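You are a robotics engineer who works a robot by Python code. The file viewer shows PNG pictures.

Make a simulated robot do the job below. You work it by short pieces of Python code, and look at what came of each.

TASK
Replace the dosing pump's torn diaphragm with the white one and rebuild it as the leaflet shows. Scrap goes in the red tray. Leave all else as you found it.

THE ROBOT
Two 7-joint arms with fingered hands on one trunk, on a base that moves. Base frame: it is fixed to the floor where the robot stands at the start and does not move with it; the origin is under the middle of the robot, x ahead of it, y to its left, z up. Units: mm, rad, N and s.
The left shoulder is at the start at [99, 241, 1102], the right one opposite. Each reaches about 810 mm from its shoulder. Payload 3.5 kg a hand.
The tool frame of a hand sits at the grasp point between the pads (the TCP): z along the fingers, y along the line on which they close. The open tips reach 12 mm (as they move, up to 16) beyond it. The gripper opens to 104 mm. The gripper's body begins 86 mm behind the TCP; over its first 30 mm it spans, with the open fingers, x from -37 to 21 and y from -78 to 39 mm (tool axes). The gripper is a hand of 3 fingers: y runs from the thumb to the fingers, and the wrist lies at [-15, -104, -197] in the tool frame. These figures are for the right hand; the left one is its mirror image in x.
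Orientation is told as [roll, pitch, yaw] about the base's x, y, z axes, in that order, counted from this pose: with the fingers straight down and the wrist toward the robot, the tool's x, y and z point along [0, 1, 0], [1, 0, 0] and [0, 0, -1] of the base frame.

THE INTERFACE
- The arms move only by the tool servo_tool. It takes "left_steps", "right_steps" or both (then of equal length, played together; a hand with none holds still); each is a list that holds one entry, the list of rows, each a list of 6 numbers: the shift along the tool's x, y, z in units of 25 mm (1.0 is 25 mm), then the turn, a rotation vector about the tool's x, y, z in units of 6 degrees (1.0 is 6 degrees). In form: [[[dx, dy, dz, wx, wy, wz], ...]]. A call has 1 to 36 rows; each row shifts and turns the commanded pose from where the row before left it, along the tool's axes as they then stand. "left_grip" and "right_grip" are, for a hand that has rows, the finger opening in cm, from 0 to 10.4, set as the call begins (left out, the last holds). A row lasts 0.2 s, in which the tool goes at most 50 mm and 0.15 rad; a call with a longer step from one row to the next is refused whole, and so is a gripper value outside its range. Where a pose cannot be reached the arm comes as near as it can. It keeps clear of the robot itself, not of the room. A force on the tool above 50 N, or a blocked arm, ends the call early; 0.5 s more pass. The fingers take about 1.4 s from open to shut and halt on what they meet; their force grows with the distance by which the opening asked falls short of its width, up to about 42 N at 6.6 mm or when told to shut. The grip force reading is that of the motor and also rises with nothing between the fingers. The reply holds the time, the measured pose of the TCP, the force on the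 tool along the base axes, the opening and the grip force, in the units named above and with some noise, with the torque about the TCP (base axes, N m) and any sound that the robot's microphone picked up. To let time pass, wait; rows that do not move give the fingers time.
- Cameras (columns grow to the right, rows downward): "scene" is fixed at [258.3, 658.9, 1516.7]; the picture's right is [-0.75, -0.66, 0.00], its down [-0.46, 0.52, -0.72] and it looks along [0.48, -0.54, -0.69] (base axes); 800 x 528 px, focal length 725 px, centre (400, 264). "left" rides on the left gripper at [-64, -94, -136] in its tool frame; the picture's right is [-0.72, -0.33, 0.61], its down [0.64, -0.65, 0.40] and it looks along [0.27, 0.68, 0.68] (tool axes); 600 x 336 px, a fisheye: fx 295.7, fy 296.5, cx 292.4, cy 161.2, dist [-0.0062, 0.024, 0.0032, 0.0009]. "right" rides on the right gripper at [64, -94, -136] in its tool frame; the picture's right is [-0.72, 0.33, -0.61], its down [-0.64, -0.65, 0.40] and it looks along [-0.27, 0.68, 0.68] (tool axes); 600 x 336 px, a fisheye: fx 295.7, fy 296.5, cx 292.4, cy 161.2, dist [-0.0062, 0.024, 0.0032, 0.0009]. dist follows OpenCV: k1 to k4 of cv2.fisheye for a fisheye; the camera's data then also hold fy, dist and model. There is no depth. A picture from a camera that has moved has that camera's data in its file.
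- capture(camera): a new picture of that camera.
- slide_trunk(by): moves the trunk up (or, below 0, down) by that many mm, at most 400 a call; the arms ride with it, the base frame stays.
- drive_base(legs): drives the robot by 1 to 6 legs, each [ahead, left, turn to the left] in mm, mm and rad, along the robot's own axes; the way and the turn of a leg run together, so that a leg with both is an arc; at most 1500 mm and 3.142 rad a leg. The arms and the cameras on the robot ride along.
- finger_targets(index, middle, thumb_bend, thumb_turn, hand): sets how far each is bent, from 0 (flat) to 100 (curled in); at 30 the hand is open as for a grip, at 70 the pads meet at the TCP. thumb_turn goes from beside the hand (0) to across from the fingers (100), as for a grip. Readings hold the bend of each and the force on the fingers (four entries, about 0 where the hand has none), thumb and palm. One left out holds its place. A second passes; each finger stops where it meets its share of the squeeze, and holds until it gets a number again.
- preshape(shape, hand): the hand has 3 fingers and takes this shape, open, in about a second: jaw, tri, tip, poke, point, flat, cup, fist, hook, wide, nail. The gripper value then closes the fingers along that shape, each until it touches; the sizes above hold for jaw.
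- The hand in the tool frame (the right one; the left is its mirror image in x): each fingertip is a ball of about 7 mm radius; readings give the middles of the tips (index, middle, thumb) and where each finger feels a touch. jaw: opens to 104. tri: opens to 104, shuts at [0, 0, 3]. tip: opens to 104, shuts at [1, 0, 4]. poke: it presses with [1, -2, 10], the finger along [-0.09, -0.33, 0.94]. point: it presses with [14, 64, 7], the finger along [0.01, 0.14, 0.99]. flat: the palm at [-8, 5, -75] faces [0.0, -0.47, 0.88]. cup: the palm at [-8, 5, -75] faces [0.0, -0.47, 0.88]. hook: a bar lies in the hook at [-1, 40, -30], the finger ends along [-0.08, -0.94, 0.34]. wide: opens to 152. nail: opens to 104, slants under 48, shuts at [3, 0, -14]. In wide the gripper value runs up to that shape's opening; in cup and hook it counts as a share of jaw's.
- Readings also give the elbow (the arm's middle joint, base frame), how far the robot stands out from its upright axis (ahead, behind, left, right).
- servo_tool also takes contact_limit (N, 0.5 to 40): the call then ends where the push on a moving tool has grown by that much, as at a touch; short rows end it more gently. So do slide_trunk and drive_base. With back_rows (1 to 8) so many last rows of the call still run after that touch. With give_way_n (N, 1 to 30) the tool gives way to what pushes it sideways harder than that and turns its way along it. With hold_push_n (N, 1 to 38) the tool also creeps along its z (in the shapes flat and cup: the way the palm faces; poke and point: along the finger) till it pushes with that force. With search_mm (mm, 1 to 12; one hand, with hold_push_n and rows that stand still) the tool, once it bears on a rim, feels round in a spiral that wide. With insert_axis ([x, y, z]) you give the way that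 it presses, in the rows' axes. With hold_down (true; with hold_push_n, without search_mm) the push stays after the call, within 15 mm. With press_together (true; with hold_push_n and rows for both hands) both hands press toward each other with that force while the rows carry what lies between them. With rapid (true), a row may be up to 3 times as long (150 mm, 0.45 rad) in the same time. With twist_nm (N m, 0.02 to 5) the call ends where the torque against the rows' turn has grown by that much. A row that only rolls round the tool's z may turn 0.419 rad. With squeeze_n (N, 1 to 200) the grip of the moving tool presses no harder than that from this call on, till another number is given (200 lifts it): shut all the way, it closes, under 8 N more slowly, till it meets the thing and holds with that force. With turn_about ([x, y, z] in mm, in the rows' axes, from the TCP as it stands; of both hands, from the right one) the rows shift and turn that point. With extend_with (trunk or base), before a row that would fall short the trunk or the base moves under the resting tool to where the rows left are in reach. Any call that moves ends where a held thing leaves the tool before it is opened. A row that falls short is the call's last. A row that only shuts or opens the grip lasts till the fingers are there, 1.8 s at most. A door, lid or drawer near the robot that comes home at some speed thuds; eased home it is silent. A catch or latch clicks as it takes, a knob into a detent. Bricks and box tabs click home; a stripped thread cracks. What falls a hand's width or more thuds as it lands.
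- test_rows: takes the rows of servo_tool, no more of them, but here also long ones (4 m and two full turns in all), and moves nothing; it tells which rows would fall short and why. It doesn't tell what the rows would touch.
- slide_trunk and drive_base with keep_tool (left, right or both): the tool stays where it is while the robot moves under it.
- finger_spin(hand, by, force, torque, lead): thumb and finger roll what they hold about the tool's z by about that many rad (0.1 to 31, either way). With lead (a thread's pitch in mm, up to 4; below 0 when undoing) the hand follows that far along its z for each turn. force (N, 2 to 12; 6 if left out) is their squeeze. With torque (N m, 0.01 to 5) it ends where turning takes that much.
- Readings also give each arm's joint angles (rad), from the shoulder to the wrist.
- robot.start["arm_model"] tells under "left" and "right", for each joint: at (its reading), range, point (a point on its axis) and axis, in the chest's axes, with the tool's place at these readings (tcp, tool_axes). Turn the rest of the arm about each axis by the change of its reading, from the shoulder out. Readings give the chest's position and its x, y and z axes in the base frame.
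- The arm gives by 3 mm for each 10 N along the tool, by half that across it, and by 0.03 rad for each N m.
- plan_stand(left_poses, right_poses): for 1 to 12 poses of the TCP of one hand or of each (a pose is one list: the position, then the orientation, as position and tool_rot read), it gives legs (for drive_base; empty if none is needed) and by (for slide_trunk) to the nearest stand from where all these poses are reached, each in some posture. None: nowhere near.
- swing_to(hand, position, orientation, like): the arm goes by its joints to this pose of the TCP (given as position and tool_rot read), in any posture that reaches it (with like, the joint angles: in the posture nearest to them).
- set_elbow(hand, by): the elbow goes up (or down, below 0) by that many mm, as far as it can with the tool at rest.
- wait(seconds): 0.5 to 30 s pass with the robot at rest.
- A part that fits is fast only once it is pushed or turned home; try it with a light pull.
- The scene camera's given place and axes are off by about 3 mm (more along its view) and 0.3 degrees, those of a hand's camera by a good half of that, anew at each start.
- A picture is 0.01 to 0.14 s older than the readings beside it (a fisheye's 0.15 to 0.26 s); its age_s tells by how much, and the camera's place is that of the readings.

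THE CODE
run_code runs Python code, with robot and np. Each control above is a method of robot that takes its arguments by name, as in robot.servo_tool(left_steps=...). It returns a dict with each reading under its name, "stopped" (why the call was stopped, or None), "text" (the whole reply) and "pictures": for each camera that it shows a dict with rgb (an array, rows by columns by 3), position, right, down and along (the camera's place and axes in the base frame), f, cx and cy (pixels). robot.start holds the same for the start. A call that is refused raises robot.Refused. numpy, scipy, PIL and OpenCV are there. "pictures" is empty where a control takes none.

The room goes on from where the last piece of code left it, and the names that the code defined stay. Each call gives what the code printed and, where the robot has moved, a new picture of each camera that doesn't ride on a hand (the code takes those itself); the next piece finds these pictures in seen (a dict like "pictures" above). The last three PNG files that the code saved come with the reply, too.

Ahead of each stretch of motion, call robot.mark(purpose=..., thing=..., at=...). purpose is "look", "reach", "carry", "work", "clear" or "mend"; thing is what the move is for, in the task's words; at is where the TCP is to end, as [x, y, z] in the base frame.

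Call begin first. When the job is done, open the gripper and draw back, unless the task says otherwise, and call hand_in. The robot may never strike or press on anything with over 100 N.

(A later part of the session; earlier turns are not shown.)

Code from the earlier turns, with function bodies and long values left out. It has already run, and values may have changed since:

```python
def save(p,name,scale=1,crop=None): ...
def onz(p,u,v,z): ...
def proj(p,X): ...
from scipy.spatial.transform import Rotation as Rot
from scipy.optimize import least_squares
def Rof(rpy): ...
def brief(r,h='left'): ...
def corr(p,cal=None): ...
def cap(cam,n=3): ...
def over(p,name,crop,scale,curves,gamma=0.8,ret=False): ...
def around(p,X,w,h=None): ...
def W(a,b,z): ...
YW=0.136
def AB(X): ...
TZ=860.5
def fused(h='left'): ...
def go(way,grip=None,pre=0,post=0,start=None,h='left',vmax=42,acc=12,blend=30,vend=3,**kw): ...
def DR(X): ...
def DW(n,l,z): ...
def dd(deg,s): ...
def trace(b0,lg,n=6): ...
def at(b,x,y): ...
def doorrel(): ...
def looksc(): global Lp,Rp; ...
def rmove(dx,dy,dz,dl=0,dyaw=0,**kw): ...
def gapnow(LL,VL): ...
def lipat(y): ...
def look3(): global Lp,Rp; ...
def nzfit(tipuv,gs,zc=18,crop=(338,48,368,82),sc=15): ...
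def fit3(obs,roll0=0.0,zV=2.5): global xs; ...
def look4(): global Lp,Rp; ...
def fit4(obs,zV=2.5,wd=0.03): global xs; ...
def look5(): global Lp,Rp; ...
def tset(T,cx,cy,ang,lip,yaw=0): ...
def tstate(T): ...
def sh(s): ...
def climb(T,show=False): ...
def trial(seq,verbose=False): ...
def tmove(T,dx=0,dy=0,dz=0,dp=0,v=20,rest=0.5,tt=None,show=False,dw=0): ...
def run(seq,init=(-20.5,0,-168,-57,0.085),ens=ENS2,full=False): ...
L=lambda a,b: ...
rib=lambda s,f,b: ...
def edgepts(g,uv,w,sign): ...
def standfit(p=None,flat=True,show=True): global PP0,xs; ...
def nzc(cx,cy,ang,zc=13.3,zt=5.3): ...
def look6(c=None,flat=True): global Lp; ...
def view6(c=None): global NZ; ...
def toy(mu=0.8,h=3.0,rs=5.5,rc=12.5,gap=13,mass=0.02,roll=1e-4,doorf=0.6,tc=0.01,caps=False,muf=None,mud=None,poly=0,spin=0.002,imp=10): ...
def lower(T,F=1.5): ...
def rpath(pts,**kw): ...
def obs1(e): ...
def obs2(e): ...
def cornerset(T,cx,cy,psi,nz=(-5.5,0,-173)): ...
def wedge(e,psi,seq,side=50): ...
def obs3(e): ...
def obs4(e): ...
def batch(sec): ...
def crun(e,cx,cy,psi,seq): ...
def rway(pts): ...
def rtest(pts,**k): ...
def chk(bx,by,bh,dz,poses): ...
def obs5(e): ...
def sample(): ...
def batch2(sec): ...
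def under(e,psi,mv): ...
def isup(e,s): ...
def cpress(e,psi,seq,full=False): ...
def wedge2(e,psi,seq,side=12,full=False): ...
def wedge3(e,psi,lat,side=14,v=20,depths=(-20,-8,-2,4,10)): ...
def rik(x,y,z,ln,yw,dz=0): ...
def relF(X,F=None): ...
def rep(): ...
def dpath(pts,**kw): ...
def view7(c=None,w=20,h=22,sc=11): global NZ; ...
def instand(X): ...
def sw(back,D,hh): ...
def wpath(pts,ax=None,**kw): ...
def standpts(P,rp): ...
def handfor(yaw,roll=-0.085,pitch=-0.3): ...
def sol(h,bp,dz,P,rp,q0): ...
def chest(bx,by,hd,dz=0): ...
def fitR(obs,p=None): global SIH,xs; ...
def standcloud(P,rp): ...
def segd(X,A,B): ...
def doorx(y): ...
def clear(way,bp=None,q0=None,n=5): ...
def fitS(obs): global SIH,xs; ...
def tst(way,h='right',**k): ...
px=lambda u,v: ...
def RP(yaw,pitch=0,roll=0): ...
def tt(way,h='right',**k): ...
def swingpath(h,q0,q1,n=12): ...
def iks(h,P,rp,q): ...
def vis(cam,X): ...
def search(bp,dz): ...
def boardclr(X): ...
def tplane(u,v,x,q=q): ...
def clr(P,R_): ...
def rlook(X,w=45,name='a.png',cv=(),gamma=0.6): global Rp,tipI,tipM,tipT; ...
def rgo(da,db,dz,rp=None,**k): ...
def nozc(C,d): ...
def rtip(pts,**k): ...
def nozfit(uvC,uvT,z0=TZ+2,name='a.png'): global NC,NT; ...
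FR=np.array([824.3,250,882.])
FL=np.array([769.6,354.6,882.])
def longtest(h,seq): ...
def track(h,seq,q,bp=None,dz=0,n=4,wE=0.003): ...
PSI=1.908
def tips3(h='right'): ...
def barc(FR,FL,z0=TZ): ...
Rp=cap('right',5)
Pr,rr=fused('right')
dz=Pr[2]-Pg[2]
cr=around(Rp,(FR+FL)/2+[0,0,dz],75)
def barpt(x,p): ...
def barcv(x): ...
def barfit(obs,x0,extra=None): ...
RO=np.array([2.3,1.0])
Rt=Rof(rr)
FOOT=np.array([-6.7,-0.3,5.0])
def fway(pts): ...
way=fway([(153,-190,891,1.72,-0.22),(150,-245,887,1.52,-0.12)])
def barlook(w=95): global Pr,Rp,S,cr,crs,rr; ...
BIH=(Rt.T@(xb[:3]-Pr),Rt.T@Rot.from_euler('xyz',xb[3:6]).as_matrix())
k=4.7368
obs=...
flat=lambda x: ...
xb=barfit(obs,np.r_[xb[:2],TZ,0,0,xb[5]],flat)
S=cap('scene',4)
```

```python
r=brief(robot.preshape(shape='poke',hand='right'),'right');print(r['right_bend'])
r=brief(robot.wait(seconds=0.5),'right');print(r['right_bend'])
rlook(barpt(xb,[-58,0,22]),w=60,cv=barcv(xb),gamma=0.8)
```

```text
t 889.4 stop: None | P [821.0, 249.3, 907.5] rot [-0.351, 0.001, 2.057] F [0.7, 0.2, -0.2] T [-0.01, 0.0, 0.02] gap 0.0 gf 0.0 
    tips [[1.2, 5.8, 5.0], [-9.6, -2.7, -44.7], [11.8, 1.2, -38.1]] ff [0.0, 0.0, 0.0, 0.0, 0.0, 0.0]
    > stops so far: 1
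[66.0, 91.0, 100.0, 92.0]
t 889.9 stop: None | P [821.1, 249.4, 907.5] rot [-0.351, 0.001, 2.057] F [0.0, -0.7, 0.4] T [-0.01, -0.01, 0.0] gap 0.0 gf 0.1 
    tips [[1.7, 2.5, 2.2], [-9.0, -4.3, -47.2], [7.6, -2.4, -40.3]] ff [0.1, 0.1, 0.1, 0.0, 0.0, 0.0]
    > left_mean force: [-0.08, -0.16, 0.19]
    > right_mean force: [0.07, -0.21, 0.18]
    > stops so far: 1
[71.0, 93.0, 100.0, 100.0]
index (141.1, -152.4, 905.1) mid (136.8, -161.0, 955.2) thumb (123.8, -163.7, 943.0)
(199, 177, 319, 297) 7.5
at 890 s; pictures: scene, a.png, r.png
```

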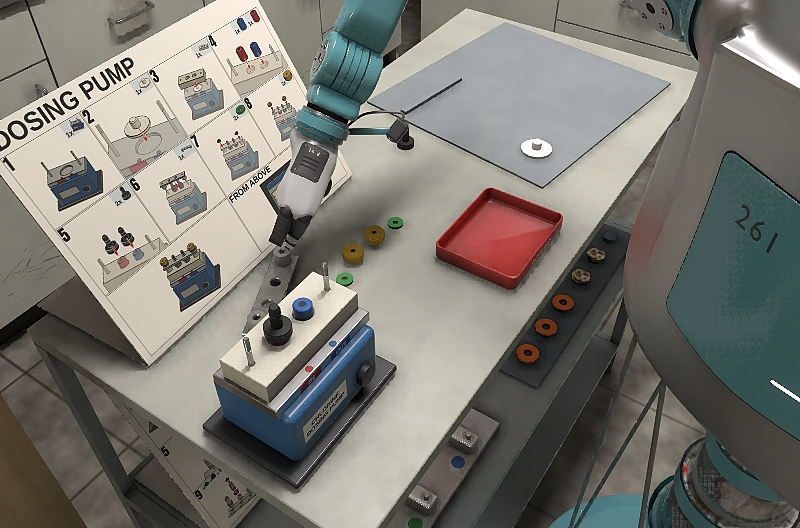

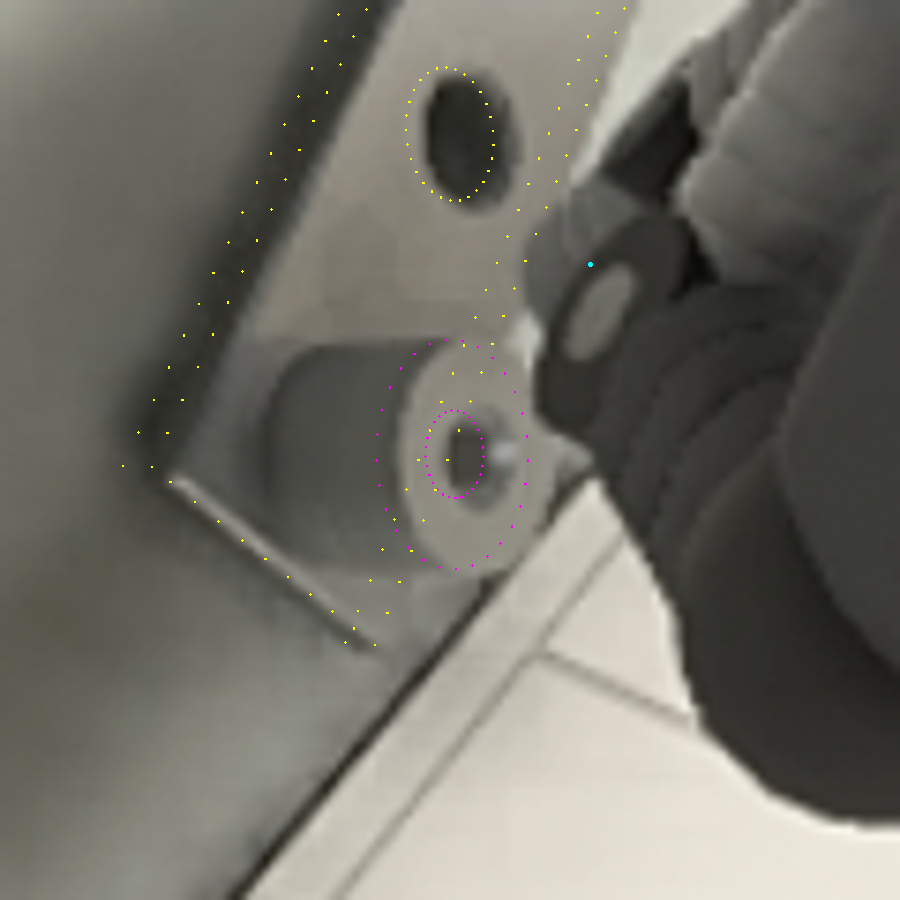

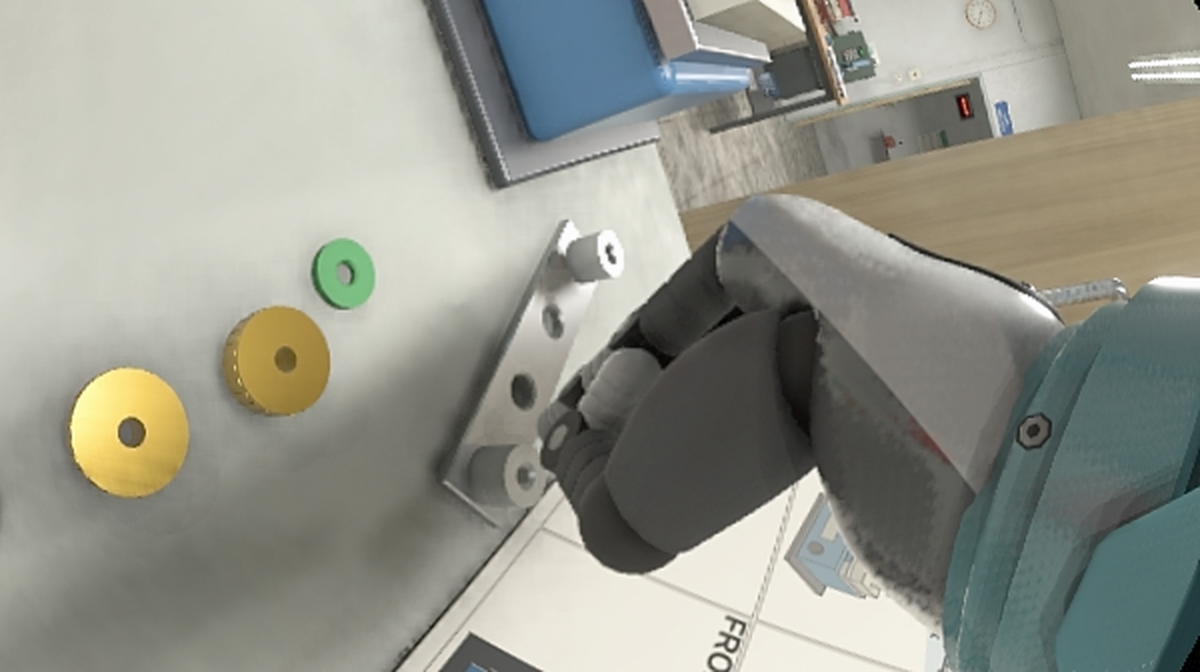

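```python
B0=barpt(xb,[-58,0,22]);a0,b0,_=AB(B0)
rpK=RP(YW+1.8,0.1,-0.1)
r=rtip([(a0,b0,897,rpK),(a0,b0,893)],vmax=8,blend=3)
Pr,rr=fused('right');print(AB(tips3()[0]))
d=np.array([a0,b0,0])-np.array(AB(tips3()[0]))*[1,1,0];print(d)
r=rgo(d[0],d[1],-8,vmax=2,contact_limit=3);print(AB(tips3()[0]))
rlook(B0,w=45,cv=barcv(xb),gamma=0.8);S=cap('scene',4);over(S,'b.png',around(S,B0,35),10,barcv(xb)+[tips3()[0][None]])
```

```text
t 893.6 stop: None | P [839.3, 251.5, 895.5] rot [-0.099, 0.1, 1.945] F [0.1, -0.6, -0.6] T [0.01, -0.01, 0.01] gap 0.0 gf 0.0 
    tips [[1.9, 1.1, 2.6], [-9.0, -4.3, -47.2], [5.8, -3.1, -41.5]] ff [0.1, 0.0, 0.0, 0.0, 0.1, 0.0]
    > left_mean force: [-0.08, -0.14, -0.2]
    > right_mean force: [-0.05, -0.15, 0.24]
    > right joints allow a turn about the tool's z of: [6.283, -1.047]
    > stops so far: 1
    rows 16 camP [838.9 249.8 895.1] [-0.0992, 0.0996, 1.9463] q [-0.812, 2.239, -0.243, 1.665, -2.342, -0.37, -2.426] elbow [779.6, 66.6, 1350.3]
(159.3, -155.4, 892.4)
[-0.4  1.6  0. ]
t 895.0 stop: stopped in row 4 (right hand): the force on the tool changed by as much as was asked; the commanded pose now lies on the row's line, as far along as the tool got | P [838.6, 252.9, 892.1] rot [-0.099, 0.1, 1.945] F [-1.4, -0.1, 1.6] T [0.01, -0.02, 0.01] gap 0.0 gf 0.0 
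    tips [[2.2, -0.4, 3.0], [-9.0, -4.3, -47.2], [5.8, -3.1, -41.5]] ff [1.8, 0.0, 0.0, 0.0, 0.1, 0.1]
    > right_touch: [[-2.8, 2.0, 9.8], -, -]
    > right joints allow a turn about the tool's z of: [2.793, -0.873]
    > stops so far: 1
    > stopped in row 4 (right hand): the force on the tool changed by as much as was asked; the commanded pose now lies on the row's line, as far along as the tool got
    rows 5 camP [837.7 252.6 892.9] [-0.0997, 0.0993, 1.9471] q [-0.826, 2.236, -0.229, 1.66, -2.34, -0.365, -2.428] elbow [781.5, 64.8, 1345.2]
(158.8, -154.8, 889.3)
index (158.8, -154.8, 889.3) mid (164.6, -152.2, 940.5) thumb (150.7, -155.0, 933.3)
(224, 170, 314, 260) 10.0
at 895 s; pictures: scene, a.png, r.png, b.png
```

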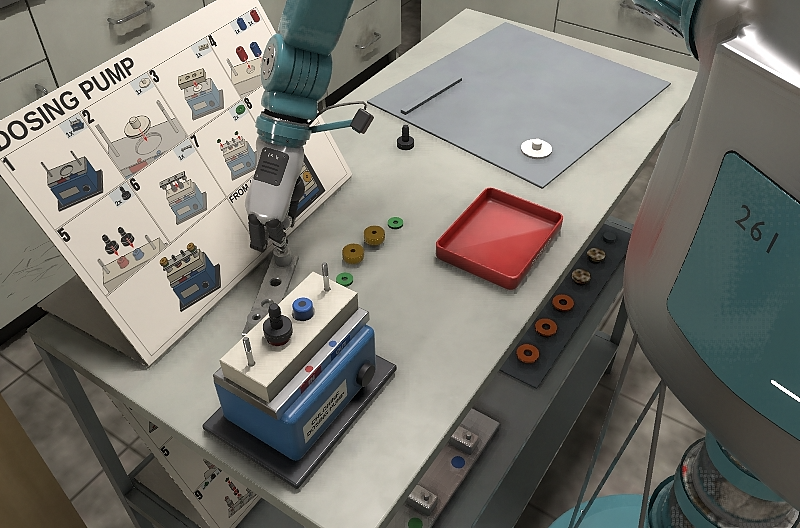

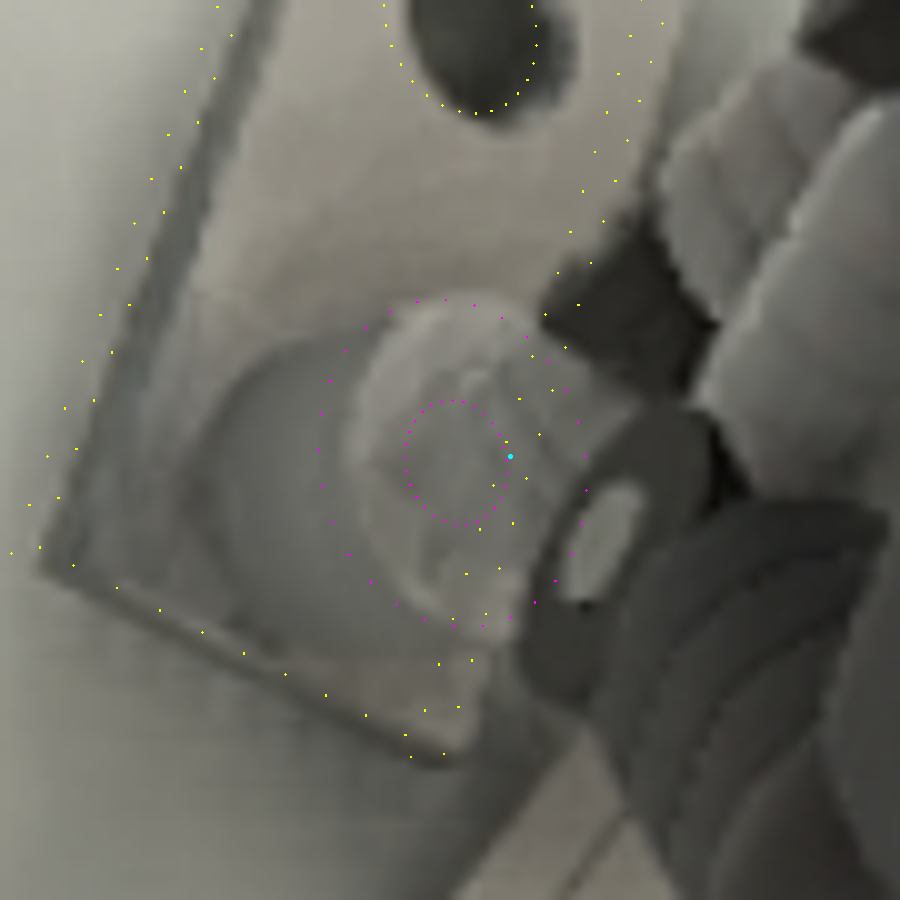

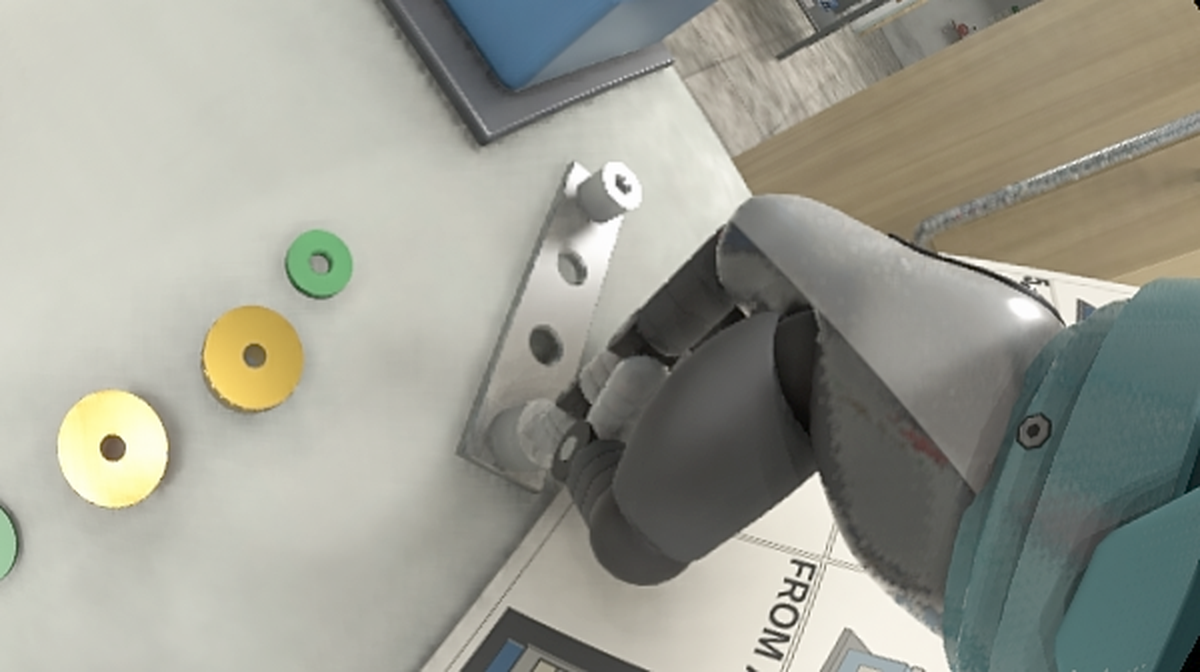

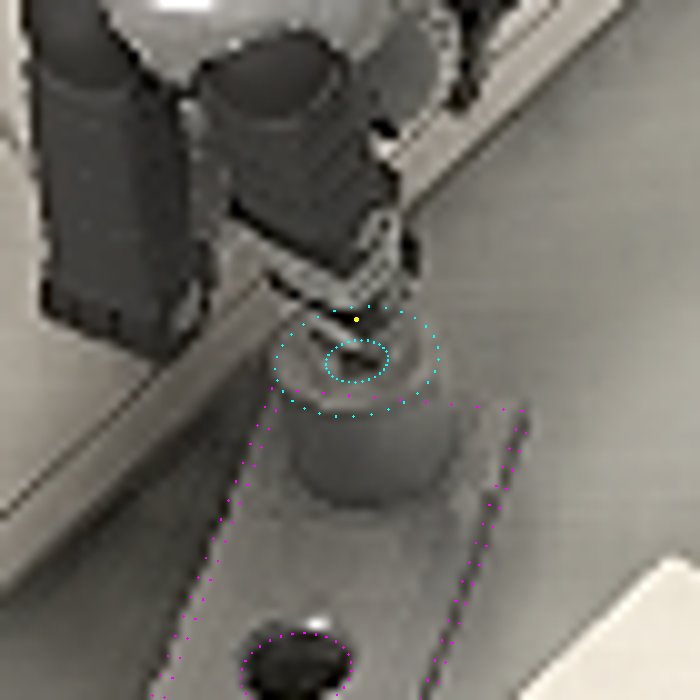

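```python
Pr,rr=fused('right');rpD=RP(YW+1.7,0.2,0.0);tF=np.array([11.2,89.5,-16.3])
Pn=W(a0,b0,915)-Rof(rpD)@tF
r=go([(Pr+[0,0,20],rr),(Pn,rpD)],h='right',start=(Pr,rr),vmax=20,acc=6,blend=10)
r=brief(robot.finger_targets(hand='right',index=5,middle=100,thumb_bend=0,thumb_turn=54),'right');print(r['right_bend'])
r=brief(robot.wait(seconds=1.0),'right');print(r['right_bend'])
rlook(B0+[0,0,10],w=45,cv=barcv(xb),gamma=0.8)
```

```text
t 897.1 stop: None | P [872.4, 166.0, 916.3] rot [-0.002, 0.197, 1.842] F [0.1, 0.5, 0.2] T [-0.04, 0.01, 0.0] gap 0.0 gf 0.0 
    tips [[2.2, -0.4, 3.0], [-9.0, -4.3, -47.2], [5.8, -3.1, -41.5]] ff [0.0, 0.0, 0.0, 0.1, 0.1, 0.0]
    > right joints allow a turn about the tool's z of: [6.283, -1.047]
    > stops so far: 1
    rows 9 camP [872.3 165.8 915.9] [-0.0003, 0.1992, 1.8413] q [-0.698, 2.295, -0.56, 1.641, -2.384, -0.564, -2.276] elbow [771.1, 57.7, 1371.9]
t 898.4 stop: None | P [872.3, 166.2, 916.2] rot [-0.002, 0.199, 1.842] F [-0.4, 0.0, 0.0] T [0.0, 0.01, 0.0] gap 30.8 gf 0.2 
    tips [[6.2, 19.4, 6.2], [-9.4, -7.3, -57.7], [22.0, -16.7, -16.5]] ff [0.0, 0.0, 0.0, 0.0, 0.0, 0.0]
    > left_mean force: [0.27, -0.22, 0.03]
    > right_mean force: [-0.15, 0.12, -0.14]
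    > stops so far: 1
[55.0, 100.0, 50.0, 86.0]
t 899.4 stop: None | P [872.3, 166.2, 916.2] rot [-0.002, 0.199, 1.842] F [0.0, -0.3, 0.7] T [-0.05, 0.01, 0.0] gap 55.1 gf 0.1 
    tips [[4.4, 18.4, 8.1], [-9.4, -7.3, -57.7], [35.3, -42.1, -4.8]] ff [0.0, 0.0, 0.0, 0.0, 0.0, 0.0]
    > left_mean force: [0.09, -0.08, 0.1]
    > right_mean force: [0.3, -0.07, -0.01]
    > stops so far: 1
[54.0, 100.0, 40.0, 77.0]
index (175.4, -228.5, 904.4) mid (190.5, -238.9, 974.1) thumb (151.9, -288.7, 929.0)
(262, 73, 352, 163) 10.0
at 899 s; pictures: scene, a.png, r.png
```

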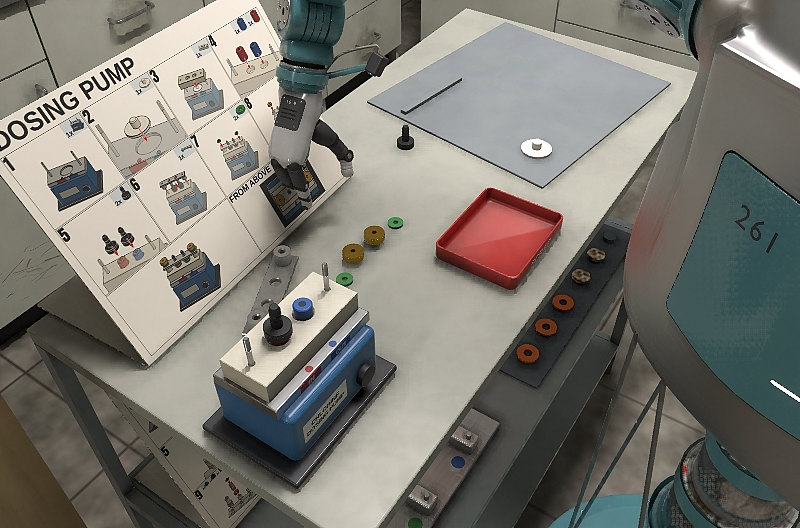

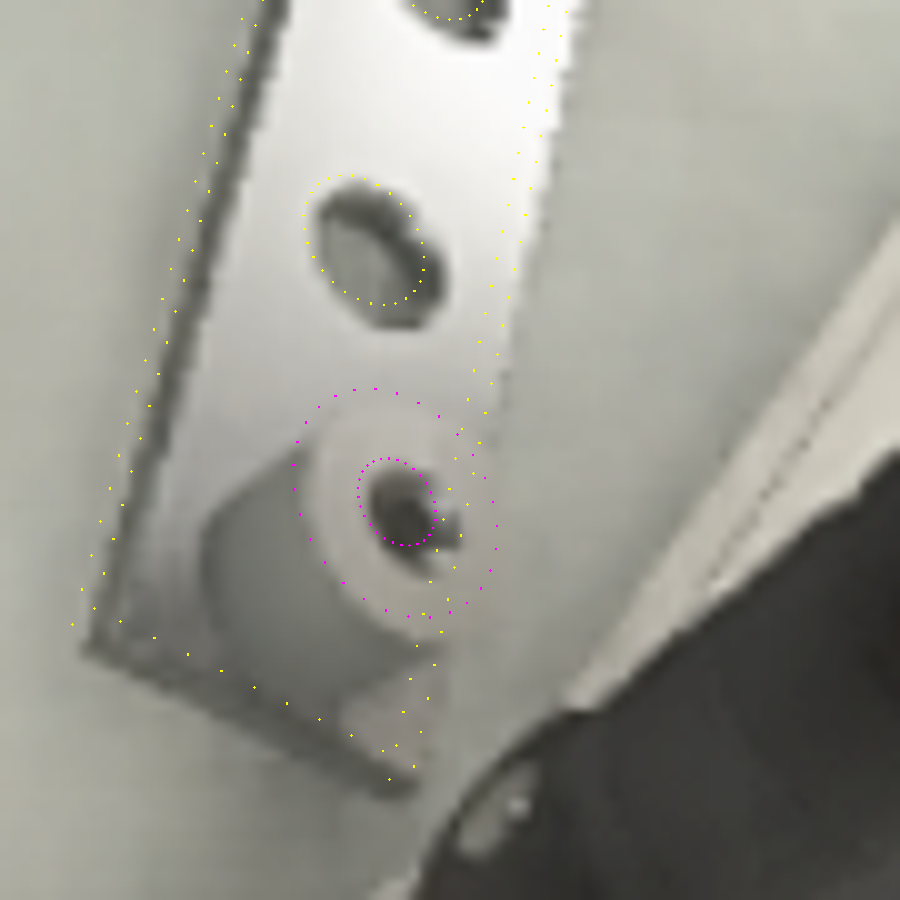

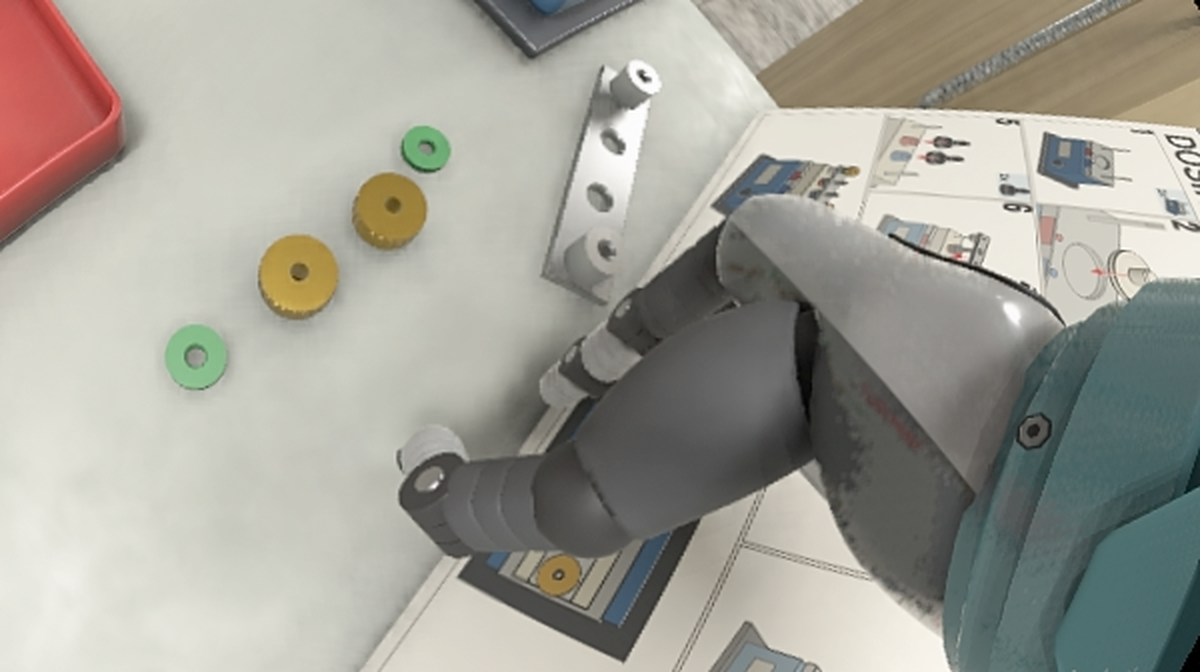

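```python
r=brief(robot.finger_targets(hand='right',index=5,thumb_bend=0,thumb_turn=54),'right');print(r['right_bend'])
```

```text
t 900.8 stop: None | P [872.3, 166.2, 916.2] rot [-0.002, 0.199, 1.842] F [0.6, -0.5, -0.2] T [-0.04, 0.01, 0.01] gap 93.2 gf 0.1 
    tips [[5.3, 20.0, 8.1], [-9.4, -7.3, -57.7], [47.9, -77.2, -16.0]] ff [0.0, 0.0, 0.0, 0.1, 0.1, 0.0]
    > left_mean force: [-0.05, 0.08, -0.04]
    > right_mean force: [0.08, -0.03, 0.01]
    > stops so far: 1
[54.0, 100.0, 2.0, 68.0]
at 901 s; pictures: scene
```

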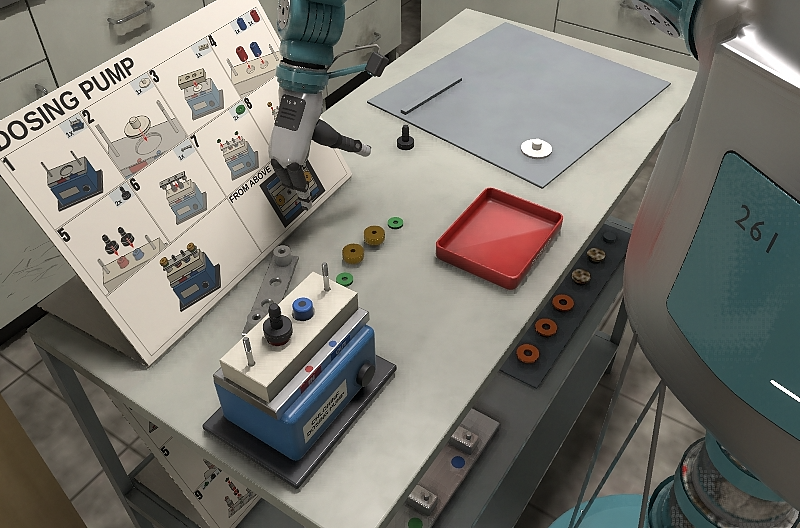

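```python
r=brief(robot.finger_targets(hand='right',index=5),'right');print(r['right_bend'],r['right_shape'])
```

```text
t 902.1 stop: None | P [872.3, 166.2, 916.2] rot [-0.002, 0.199, 1.842] F [0.2, -1.0, 0.0] T [0.01, -0.02, -0.03] gap 101.0 gf 0.0 
    tips [[5.3, 20.0, 8.1], [-9.4, -7.3, -57.7], [62.8, -74.7, -24.7]] ff [0.0, 0.0, 0.0, 0.0, 0.0, 0.1]
    > left_mean force: [0.22, -0.11, -0.2]
    > right_mean force: [-0.13, 0.16, 0.08]
    > stops so far: 1
[54.0, 100.0, 1.0, 55.0] fingers
at 902 s; pictures: scene
```

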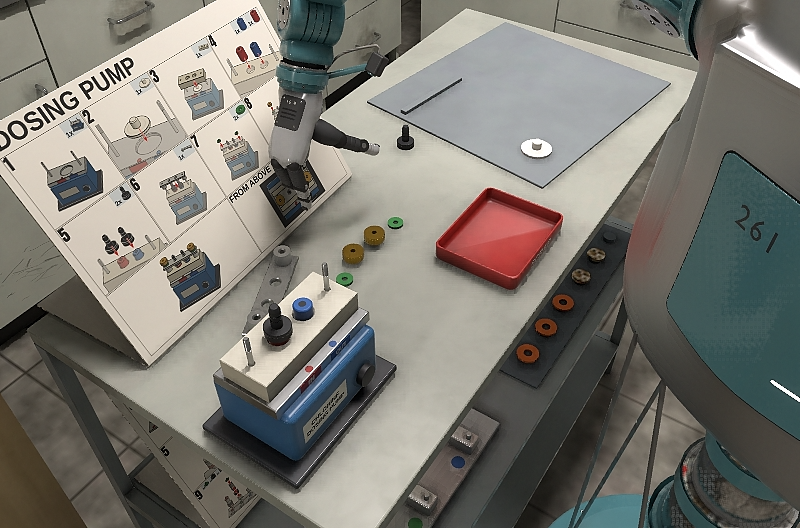

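```python
r=brief(robot.finger_targets(hand='right',index=8),'right');print(r['right_bend'],r['right_shape'])
Rp=cap('right',3);save(Rp,'r.png',2);S=cap('scene',3);save(S,'s.png',6,(250,110,380,240))
```

```text
t 903.1 stop: None | P [872.3, 166.2, 916.2] rot [-0.002, 0.199, 1.842] F [0.6, -0.4, 0.2] T [0.0, 0.06, -0.01] gap 103.0 gf 0.1 
    tips [[5.7, 20.6, 7.8], [-9.4, -7.3, -57.7], [68.5, -72.3, -26.9]] ff [0.1, 0.1, 0.0, 0.0, 0.1, 0.0]
    > left_mean force: [-0.01, -0.09, 0.02]
    > right_mean force: [-0.06, -0.06, 0.16]
    > stops so far: 1
[53.0, 100.0, 7.0, 50.0] fingers
at 903 s; pictures: scene, r.png, s.png
```

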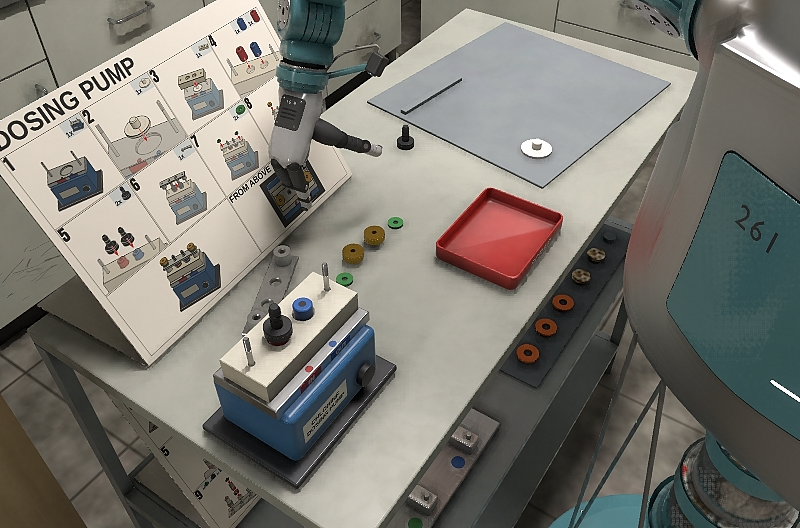

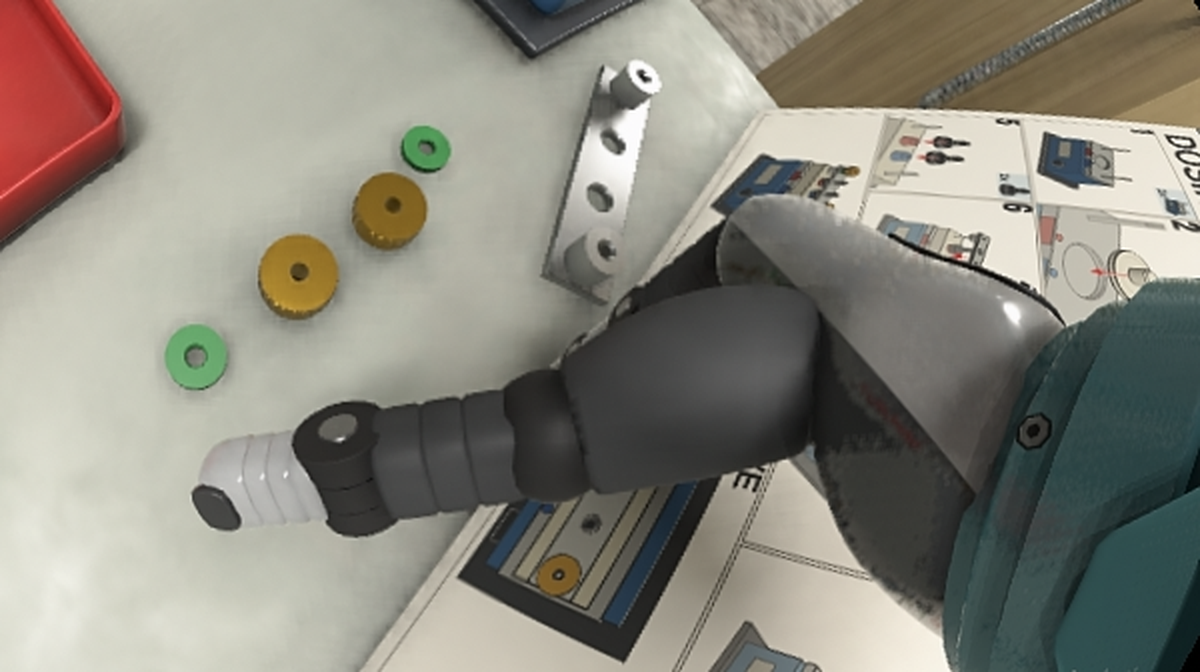

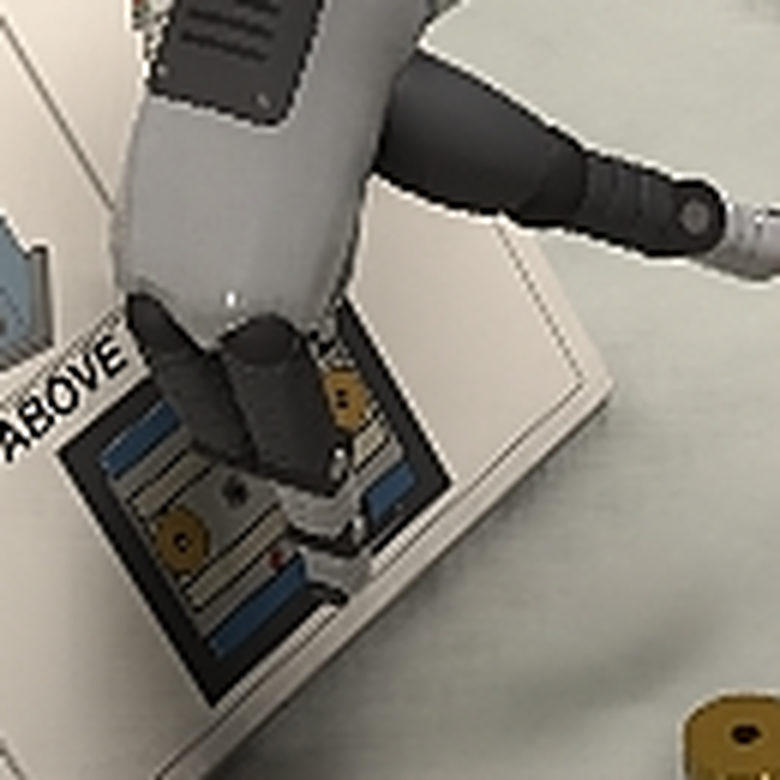

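```python
r=brief(robot.preshape(shape='wide',hand='right'),'right');print(r['right_bend'],r['right_shape'])
Rp=cap('right',3);save(Rp,'r.png',2);print([AB(x) for x in tips3()])
```

```text
t 904.0 stop: None | P [872.3, 166.2, 916.2] rot [-0.002, 0.199, 1.842] F [0.4, 0.8, 0.0] T [0.03, 0.03, 0.0] gap 149.6 gf 0.1 
    tips [[5.8, 80.3, -13.5], [-11.5, 75.7, -9.8], [2.9, -84.0, -13.3]] ff [0.1, 0.1, 0.0, 0.1, 0.1, 0.1]
    > stops so far: 1
[15.0, 20.0, 0.0, 100.0] wide
[(165.7, -164.3, 913.3), (183.5, -167.3, 910.6), (189.0, -323.7, 945.7)]
at 904 s; pictures: scene, r.png
```

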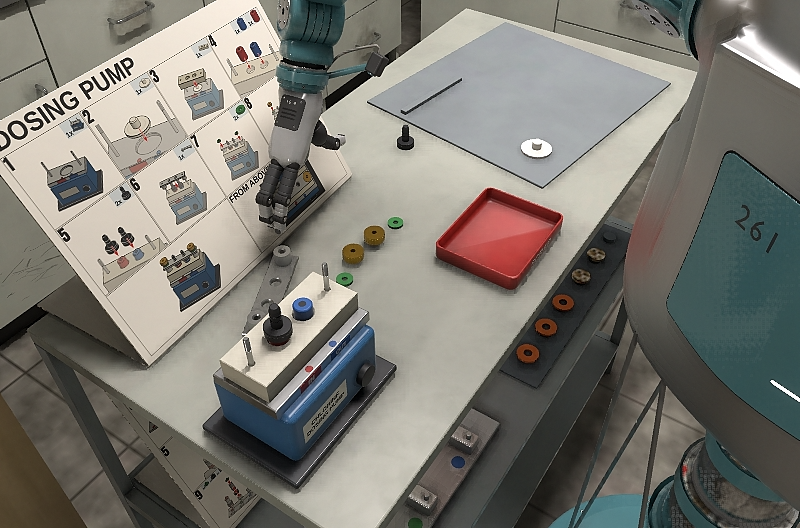

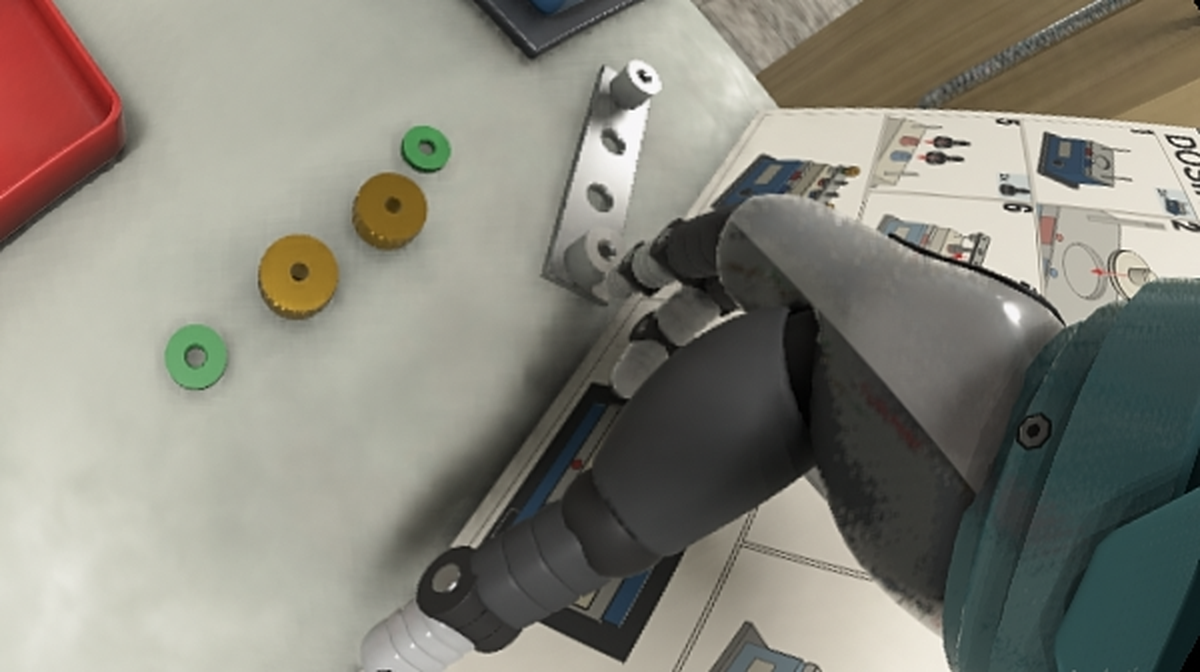

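```python
rpD=RP(YW+1.5,0.1,-0.15)
r=rtip([(a0,b0,898,rpD),(a0,b0,893)],vmax=9,blend=3)
d=np.array([a0,b0,0])-np.array(AB(tips3()[0]))*[1,1,0];print(d,AB(tips3()[0]))
r=rgo(d[0],d[1],-8,vmax=2,contact_limit=3);print([AB(x) for x in tips3()])
rlook(B0,w=45,cv=barcv(xb),gamma=0.8);S=cap('scene',4);over(S,'b.png',around(S,B0,35),10,barcv(xb)+[tips3()[0][None]])
```

```text
t 907.2 stop: None | P [849.9, 170.9, 889.5] rot [-0.148, 0.105, 1.647] F [0.7, -0.2, -0.2] T [0.02, -0.01, 0.03] gap 151.8 gf 0.1 
    tips [[5.6, 82.2, -15.4], [-11.5, 83.0, -12.9], [0.4, -83.5, -15.6]] ff [0.1, 0.0, 0.0, 0.0, 0.0, 0.1]
    > left_mean force: [0.35, -0.09, 0.5]
    > right_mean force: [0.6, 0.48, 0.01]
    > right joints allow a turn about the tool's z of: [0.0, -1.571]
    > stops so far: 1
    rows 13 camP [848.9 171.3 889.4] [-0.1484, 0.1051, 1.6489] q [-0.253, 1.925, -0.632, 1.881, -2.3, -0.019, -2.587] elbow [789.2, -52.8, 1334.1]
[ 1.2 -1.4  0. ] (157.7, -152.4, 895.1)
t 909.0 stop: stopped in row 6 (right hand): the force on the tool changed by as much as was asked; the commanded pose now lies on the row's line, as far along as the tool got | P [852.1, 171.9, 884.8] rot [-0.149, 0.095, 1.649] F [0.8, -0.1, 1.9] T [0.21, 0.05, 0.0] gap 151.1 gf 0.0 
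    tips [[5.5, 82.9, -14.4], [-11.5, 83.0, -12.9], [0.4, -83.5, -15.6]] ff [2.0, 0.0, 0.1, 0.1, 0.0, 0.1]
    > right_touch: [[9.1, 88.9, -9.4], -, -]
    > right joints allow a turn about the tool's z of: [0.0, -1.571]
    > stops so far: 1
    > stopped in row 6 (right hand): the force on the tool changed by as much as was asked; the commanded pose now lies on the row's line, as far along as the tool got
    rows 5 camP [850.7 170.7 882.8] [-0.1435, 0.0966, 1.6478] q [-0.267, 1.904, -0.623, 1.862, -2.307, -0.03, -2.594] elbow [787.5, -54.0, 1326.8]
[(159.9, -152.0, 889.2), (177.0, -153.0, 890.2), (153.8, -317.4, 907.1)]
index (159.9, -152.0, 889.2) mid (177.0, -153.0, 890.2) thumb (153.8, -317.4, 907.1)
(273, 78, 363, 168) 10.0
at 909 s; pictures: scene, a.png, r.png, b.png
```

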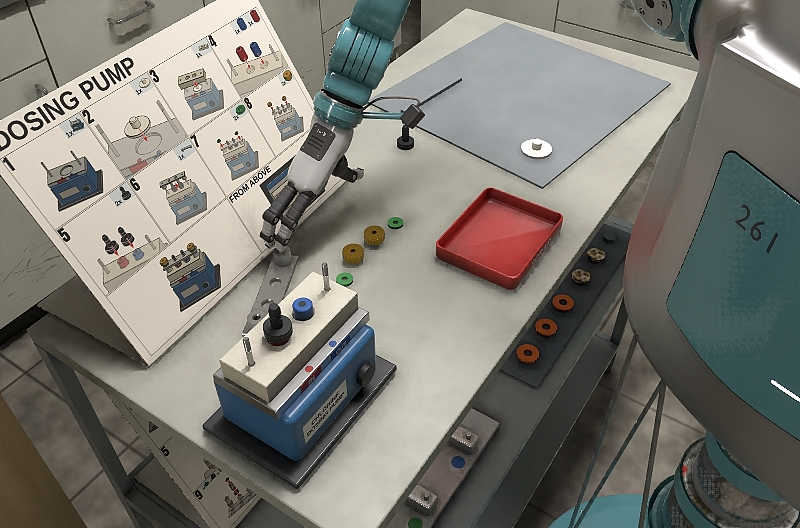

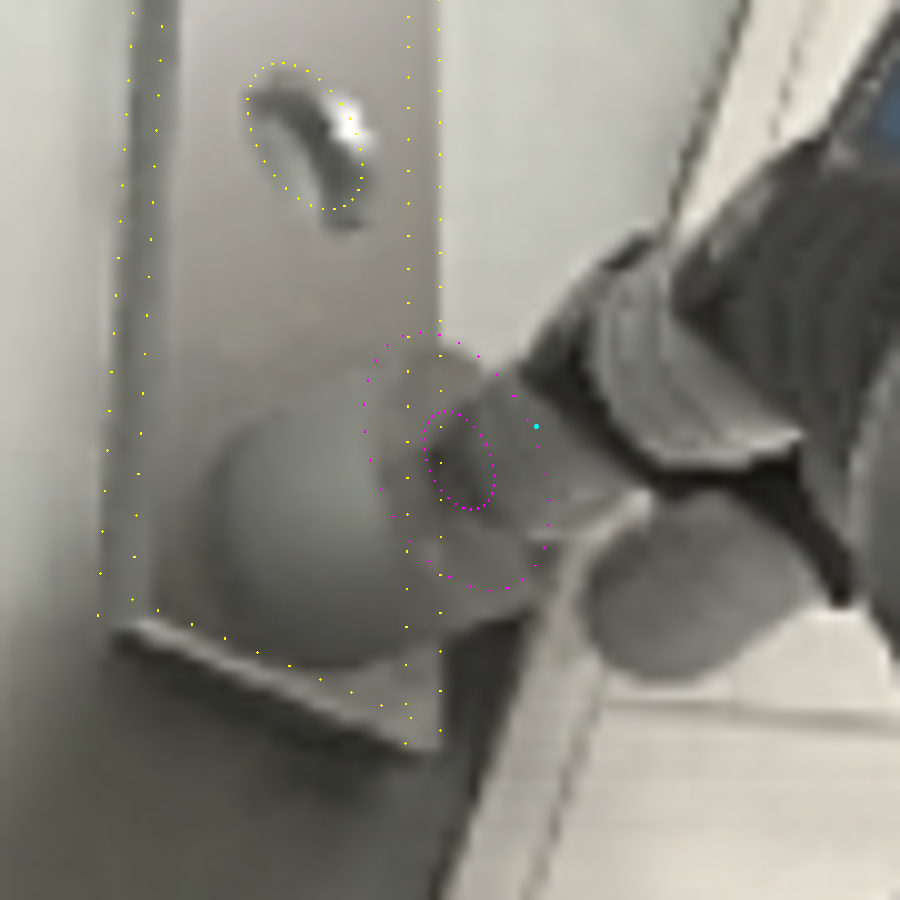

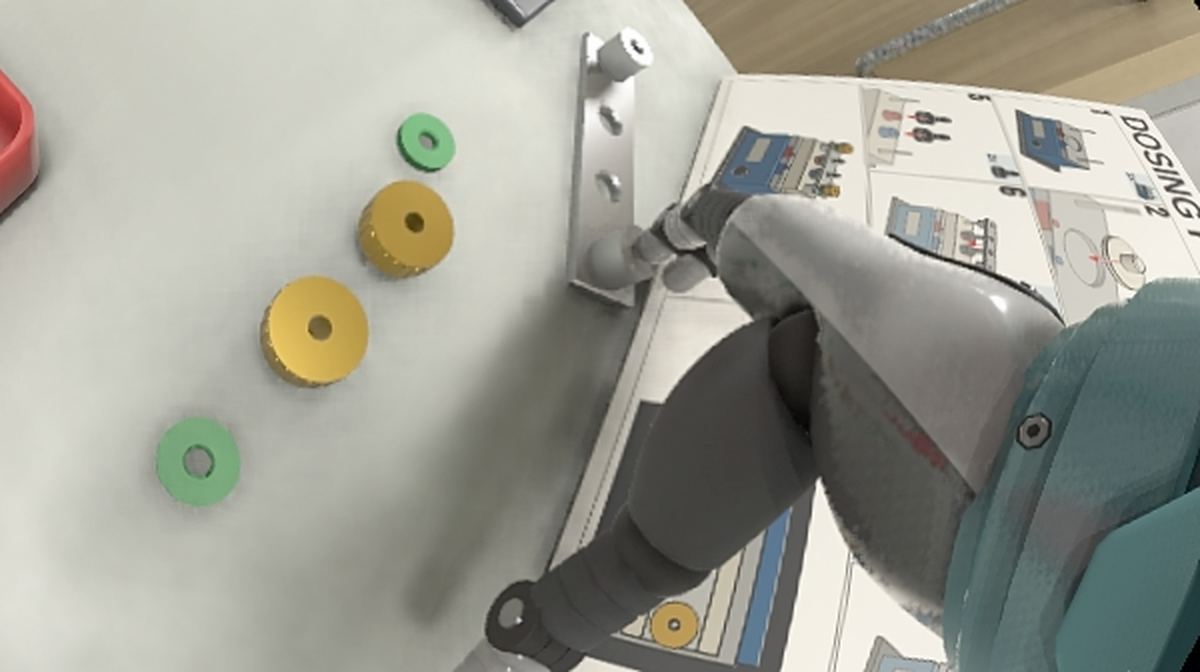

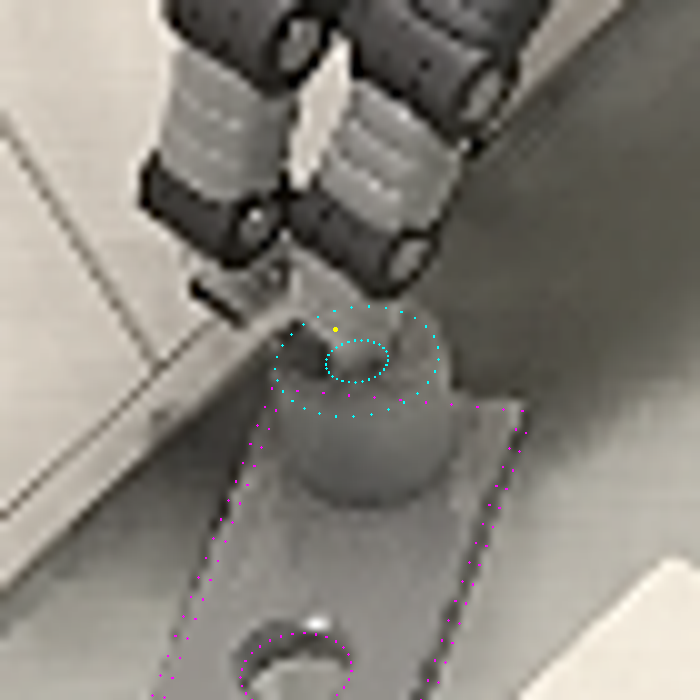

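```python
r=brief(robot.finger_targets(hand='right',index=5,middle=2),'right');print(r['right_bend'],r['right_shape'])
print([AB(x) for x in tips3()])
rlook(B0,w=45,cv=barcv(xb),gamma=0.8);S=cap('scene',4);over(S,'b.png',around(S,B0,35),10,barcv(xb)+[tips3()[0][None]])
```

```text
t 910.4 stop: None | P [852.0, 171.7, 884.5] rot [-0.149, 0.099, 1.647] F [0.1, -0.6, -0.1] T [0.08, 0.05, 0.05] gap 157.1 gf 0.6 
    tips [[10.2, 89.5, -17.1], [-11.1, 85.0, -7.2], [0.4, -83.5, -15.6]] ff [0.6, 0.0, 0.0, 0.0, 0.0, 0.0]
    > left_mean force: [0.08, -0.07, -0.02]
    > right_mean force: [0.22, -0.13, 0.47]
    > right_touch: [[11.1, 89.4, -10.2], -, -]
    > stops so far: 1
[8.0, 15.0, 0.0, 100.0] fingers
[(155.3, -144.9, 890.4), (177.5, -151.5, 884.2), (153.7, -317.3, 907.3)]
index (155.3, -144.9, 890.4) mid (177.5, -151.5, 884.2) thumb (153.7, -317.3, 907.3)
(273, 78, 363, 168) 10.0
at 910 s; pictures: scene, a.png, r.png, b.png
```

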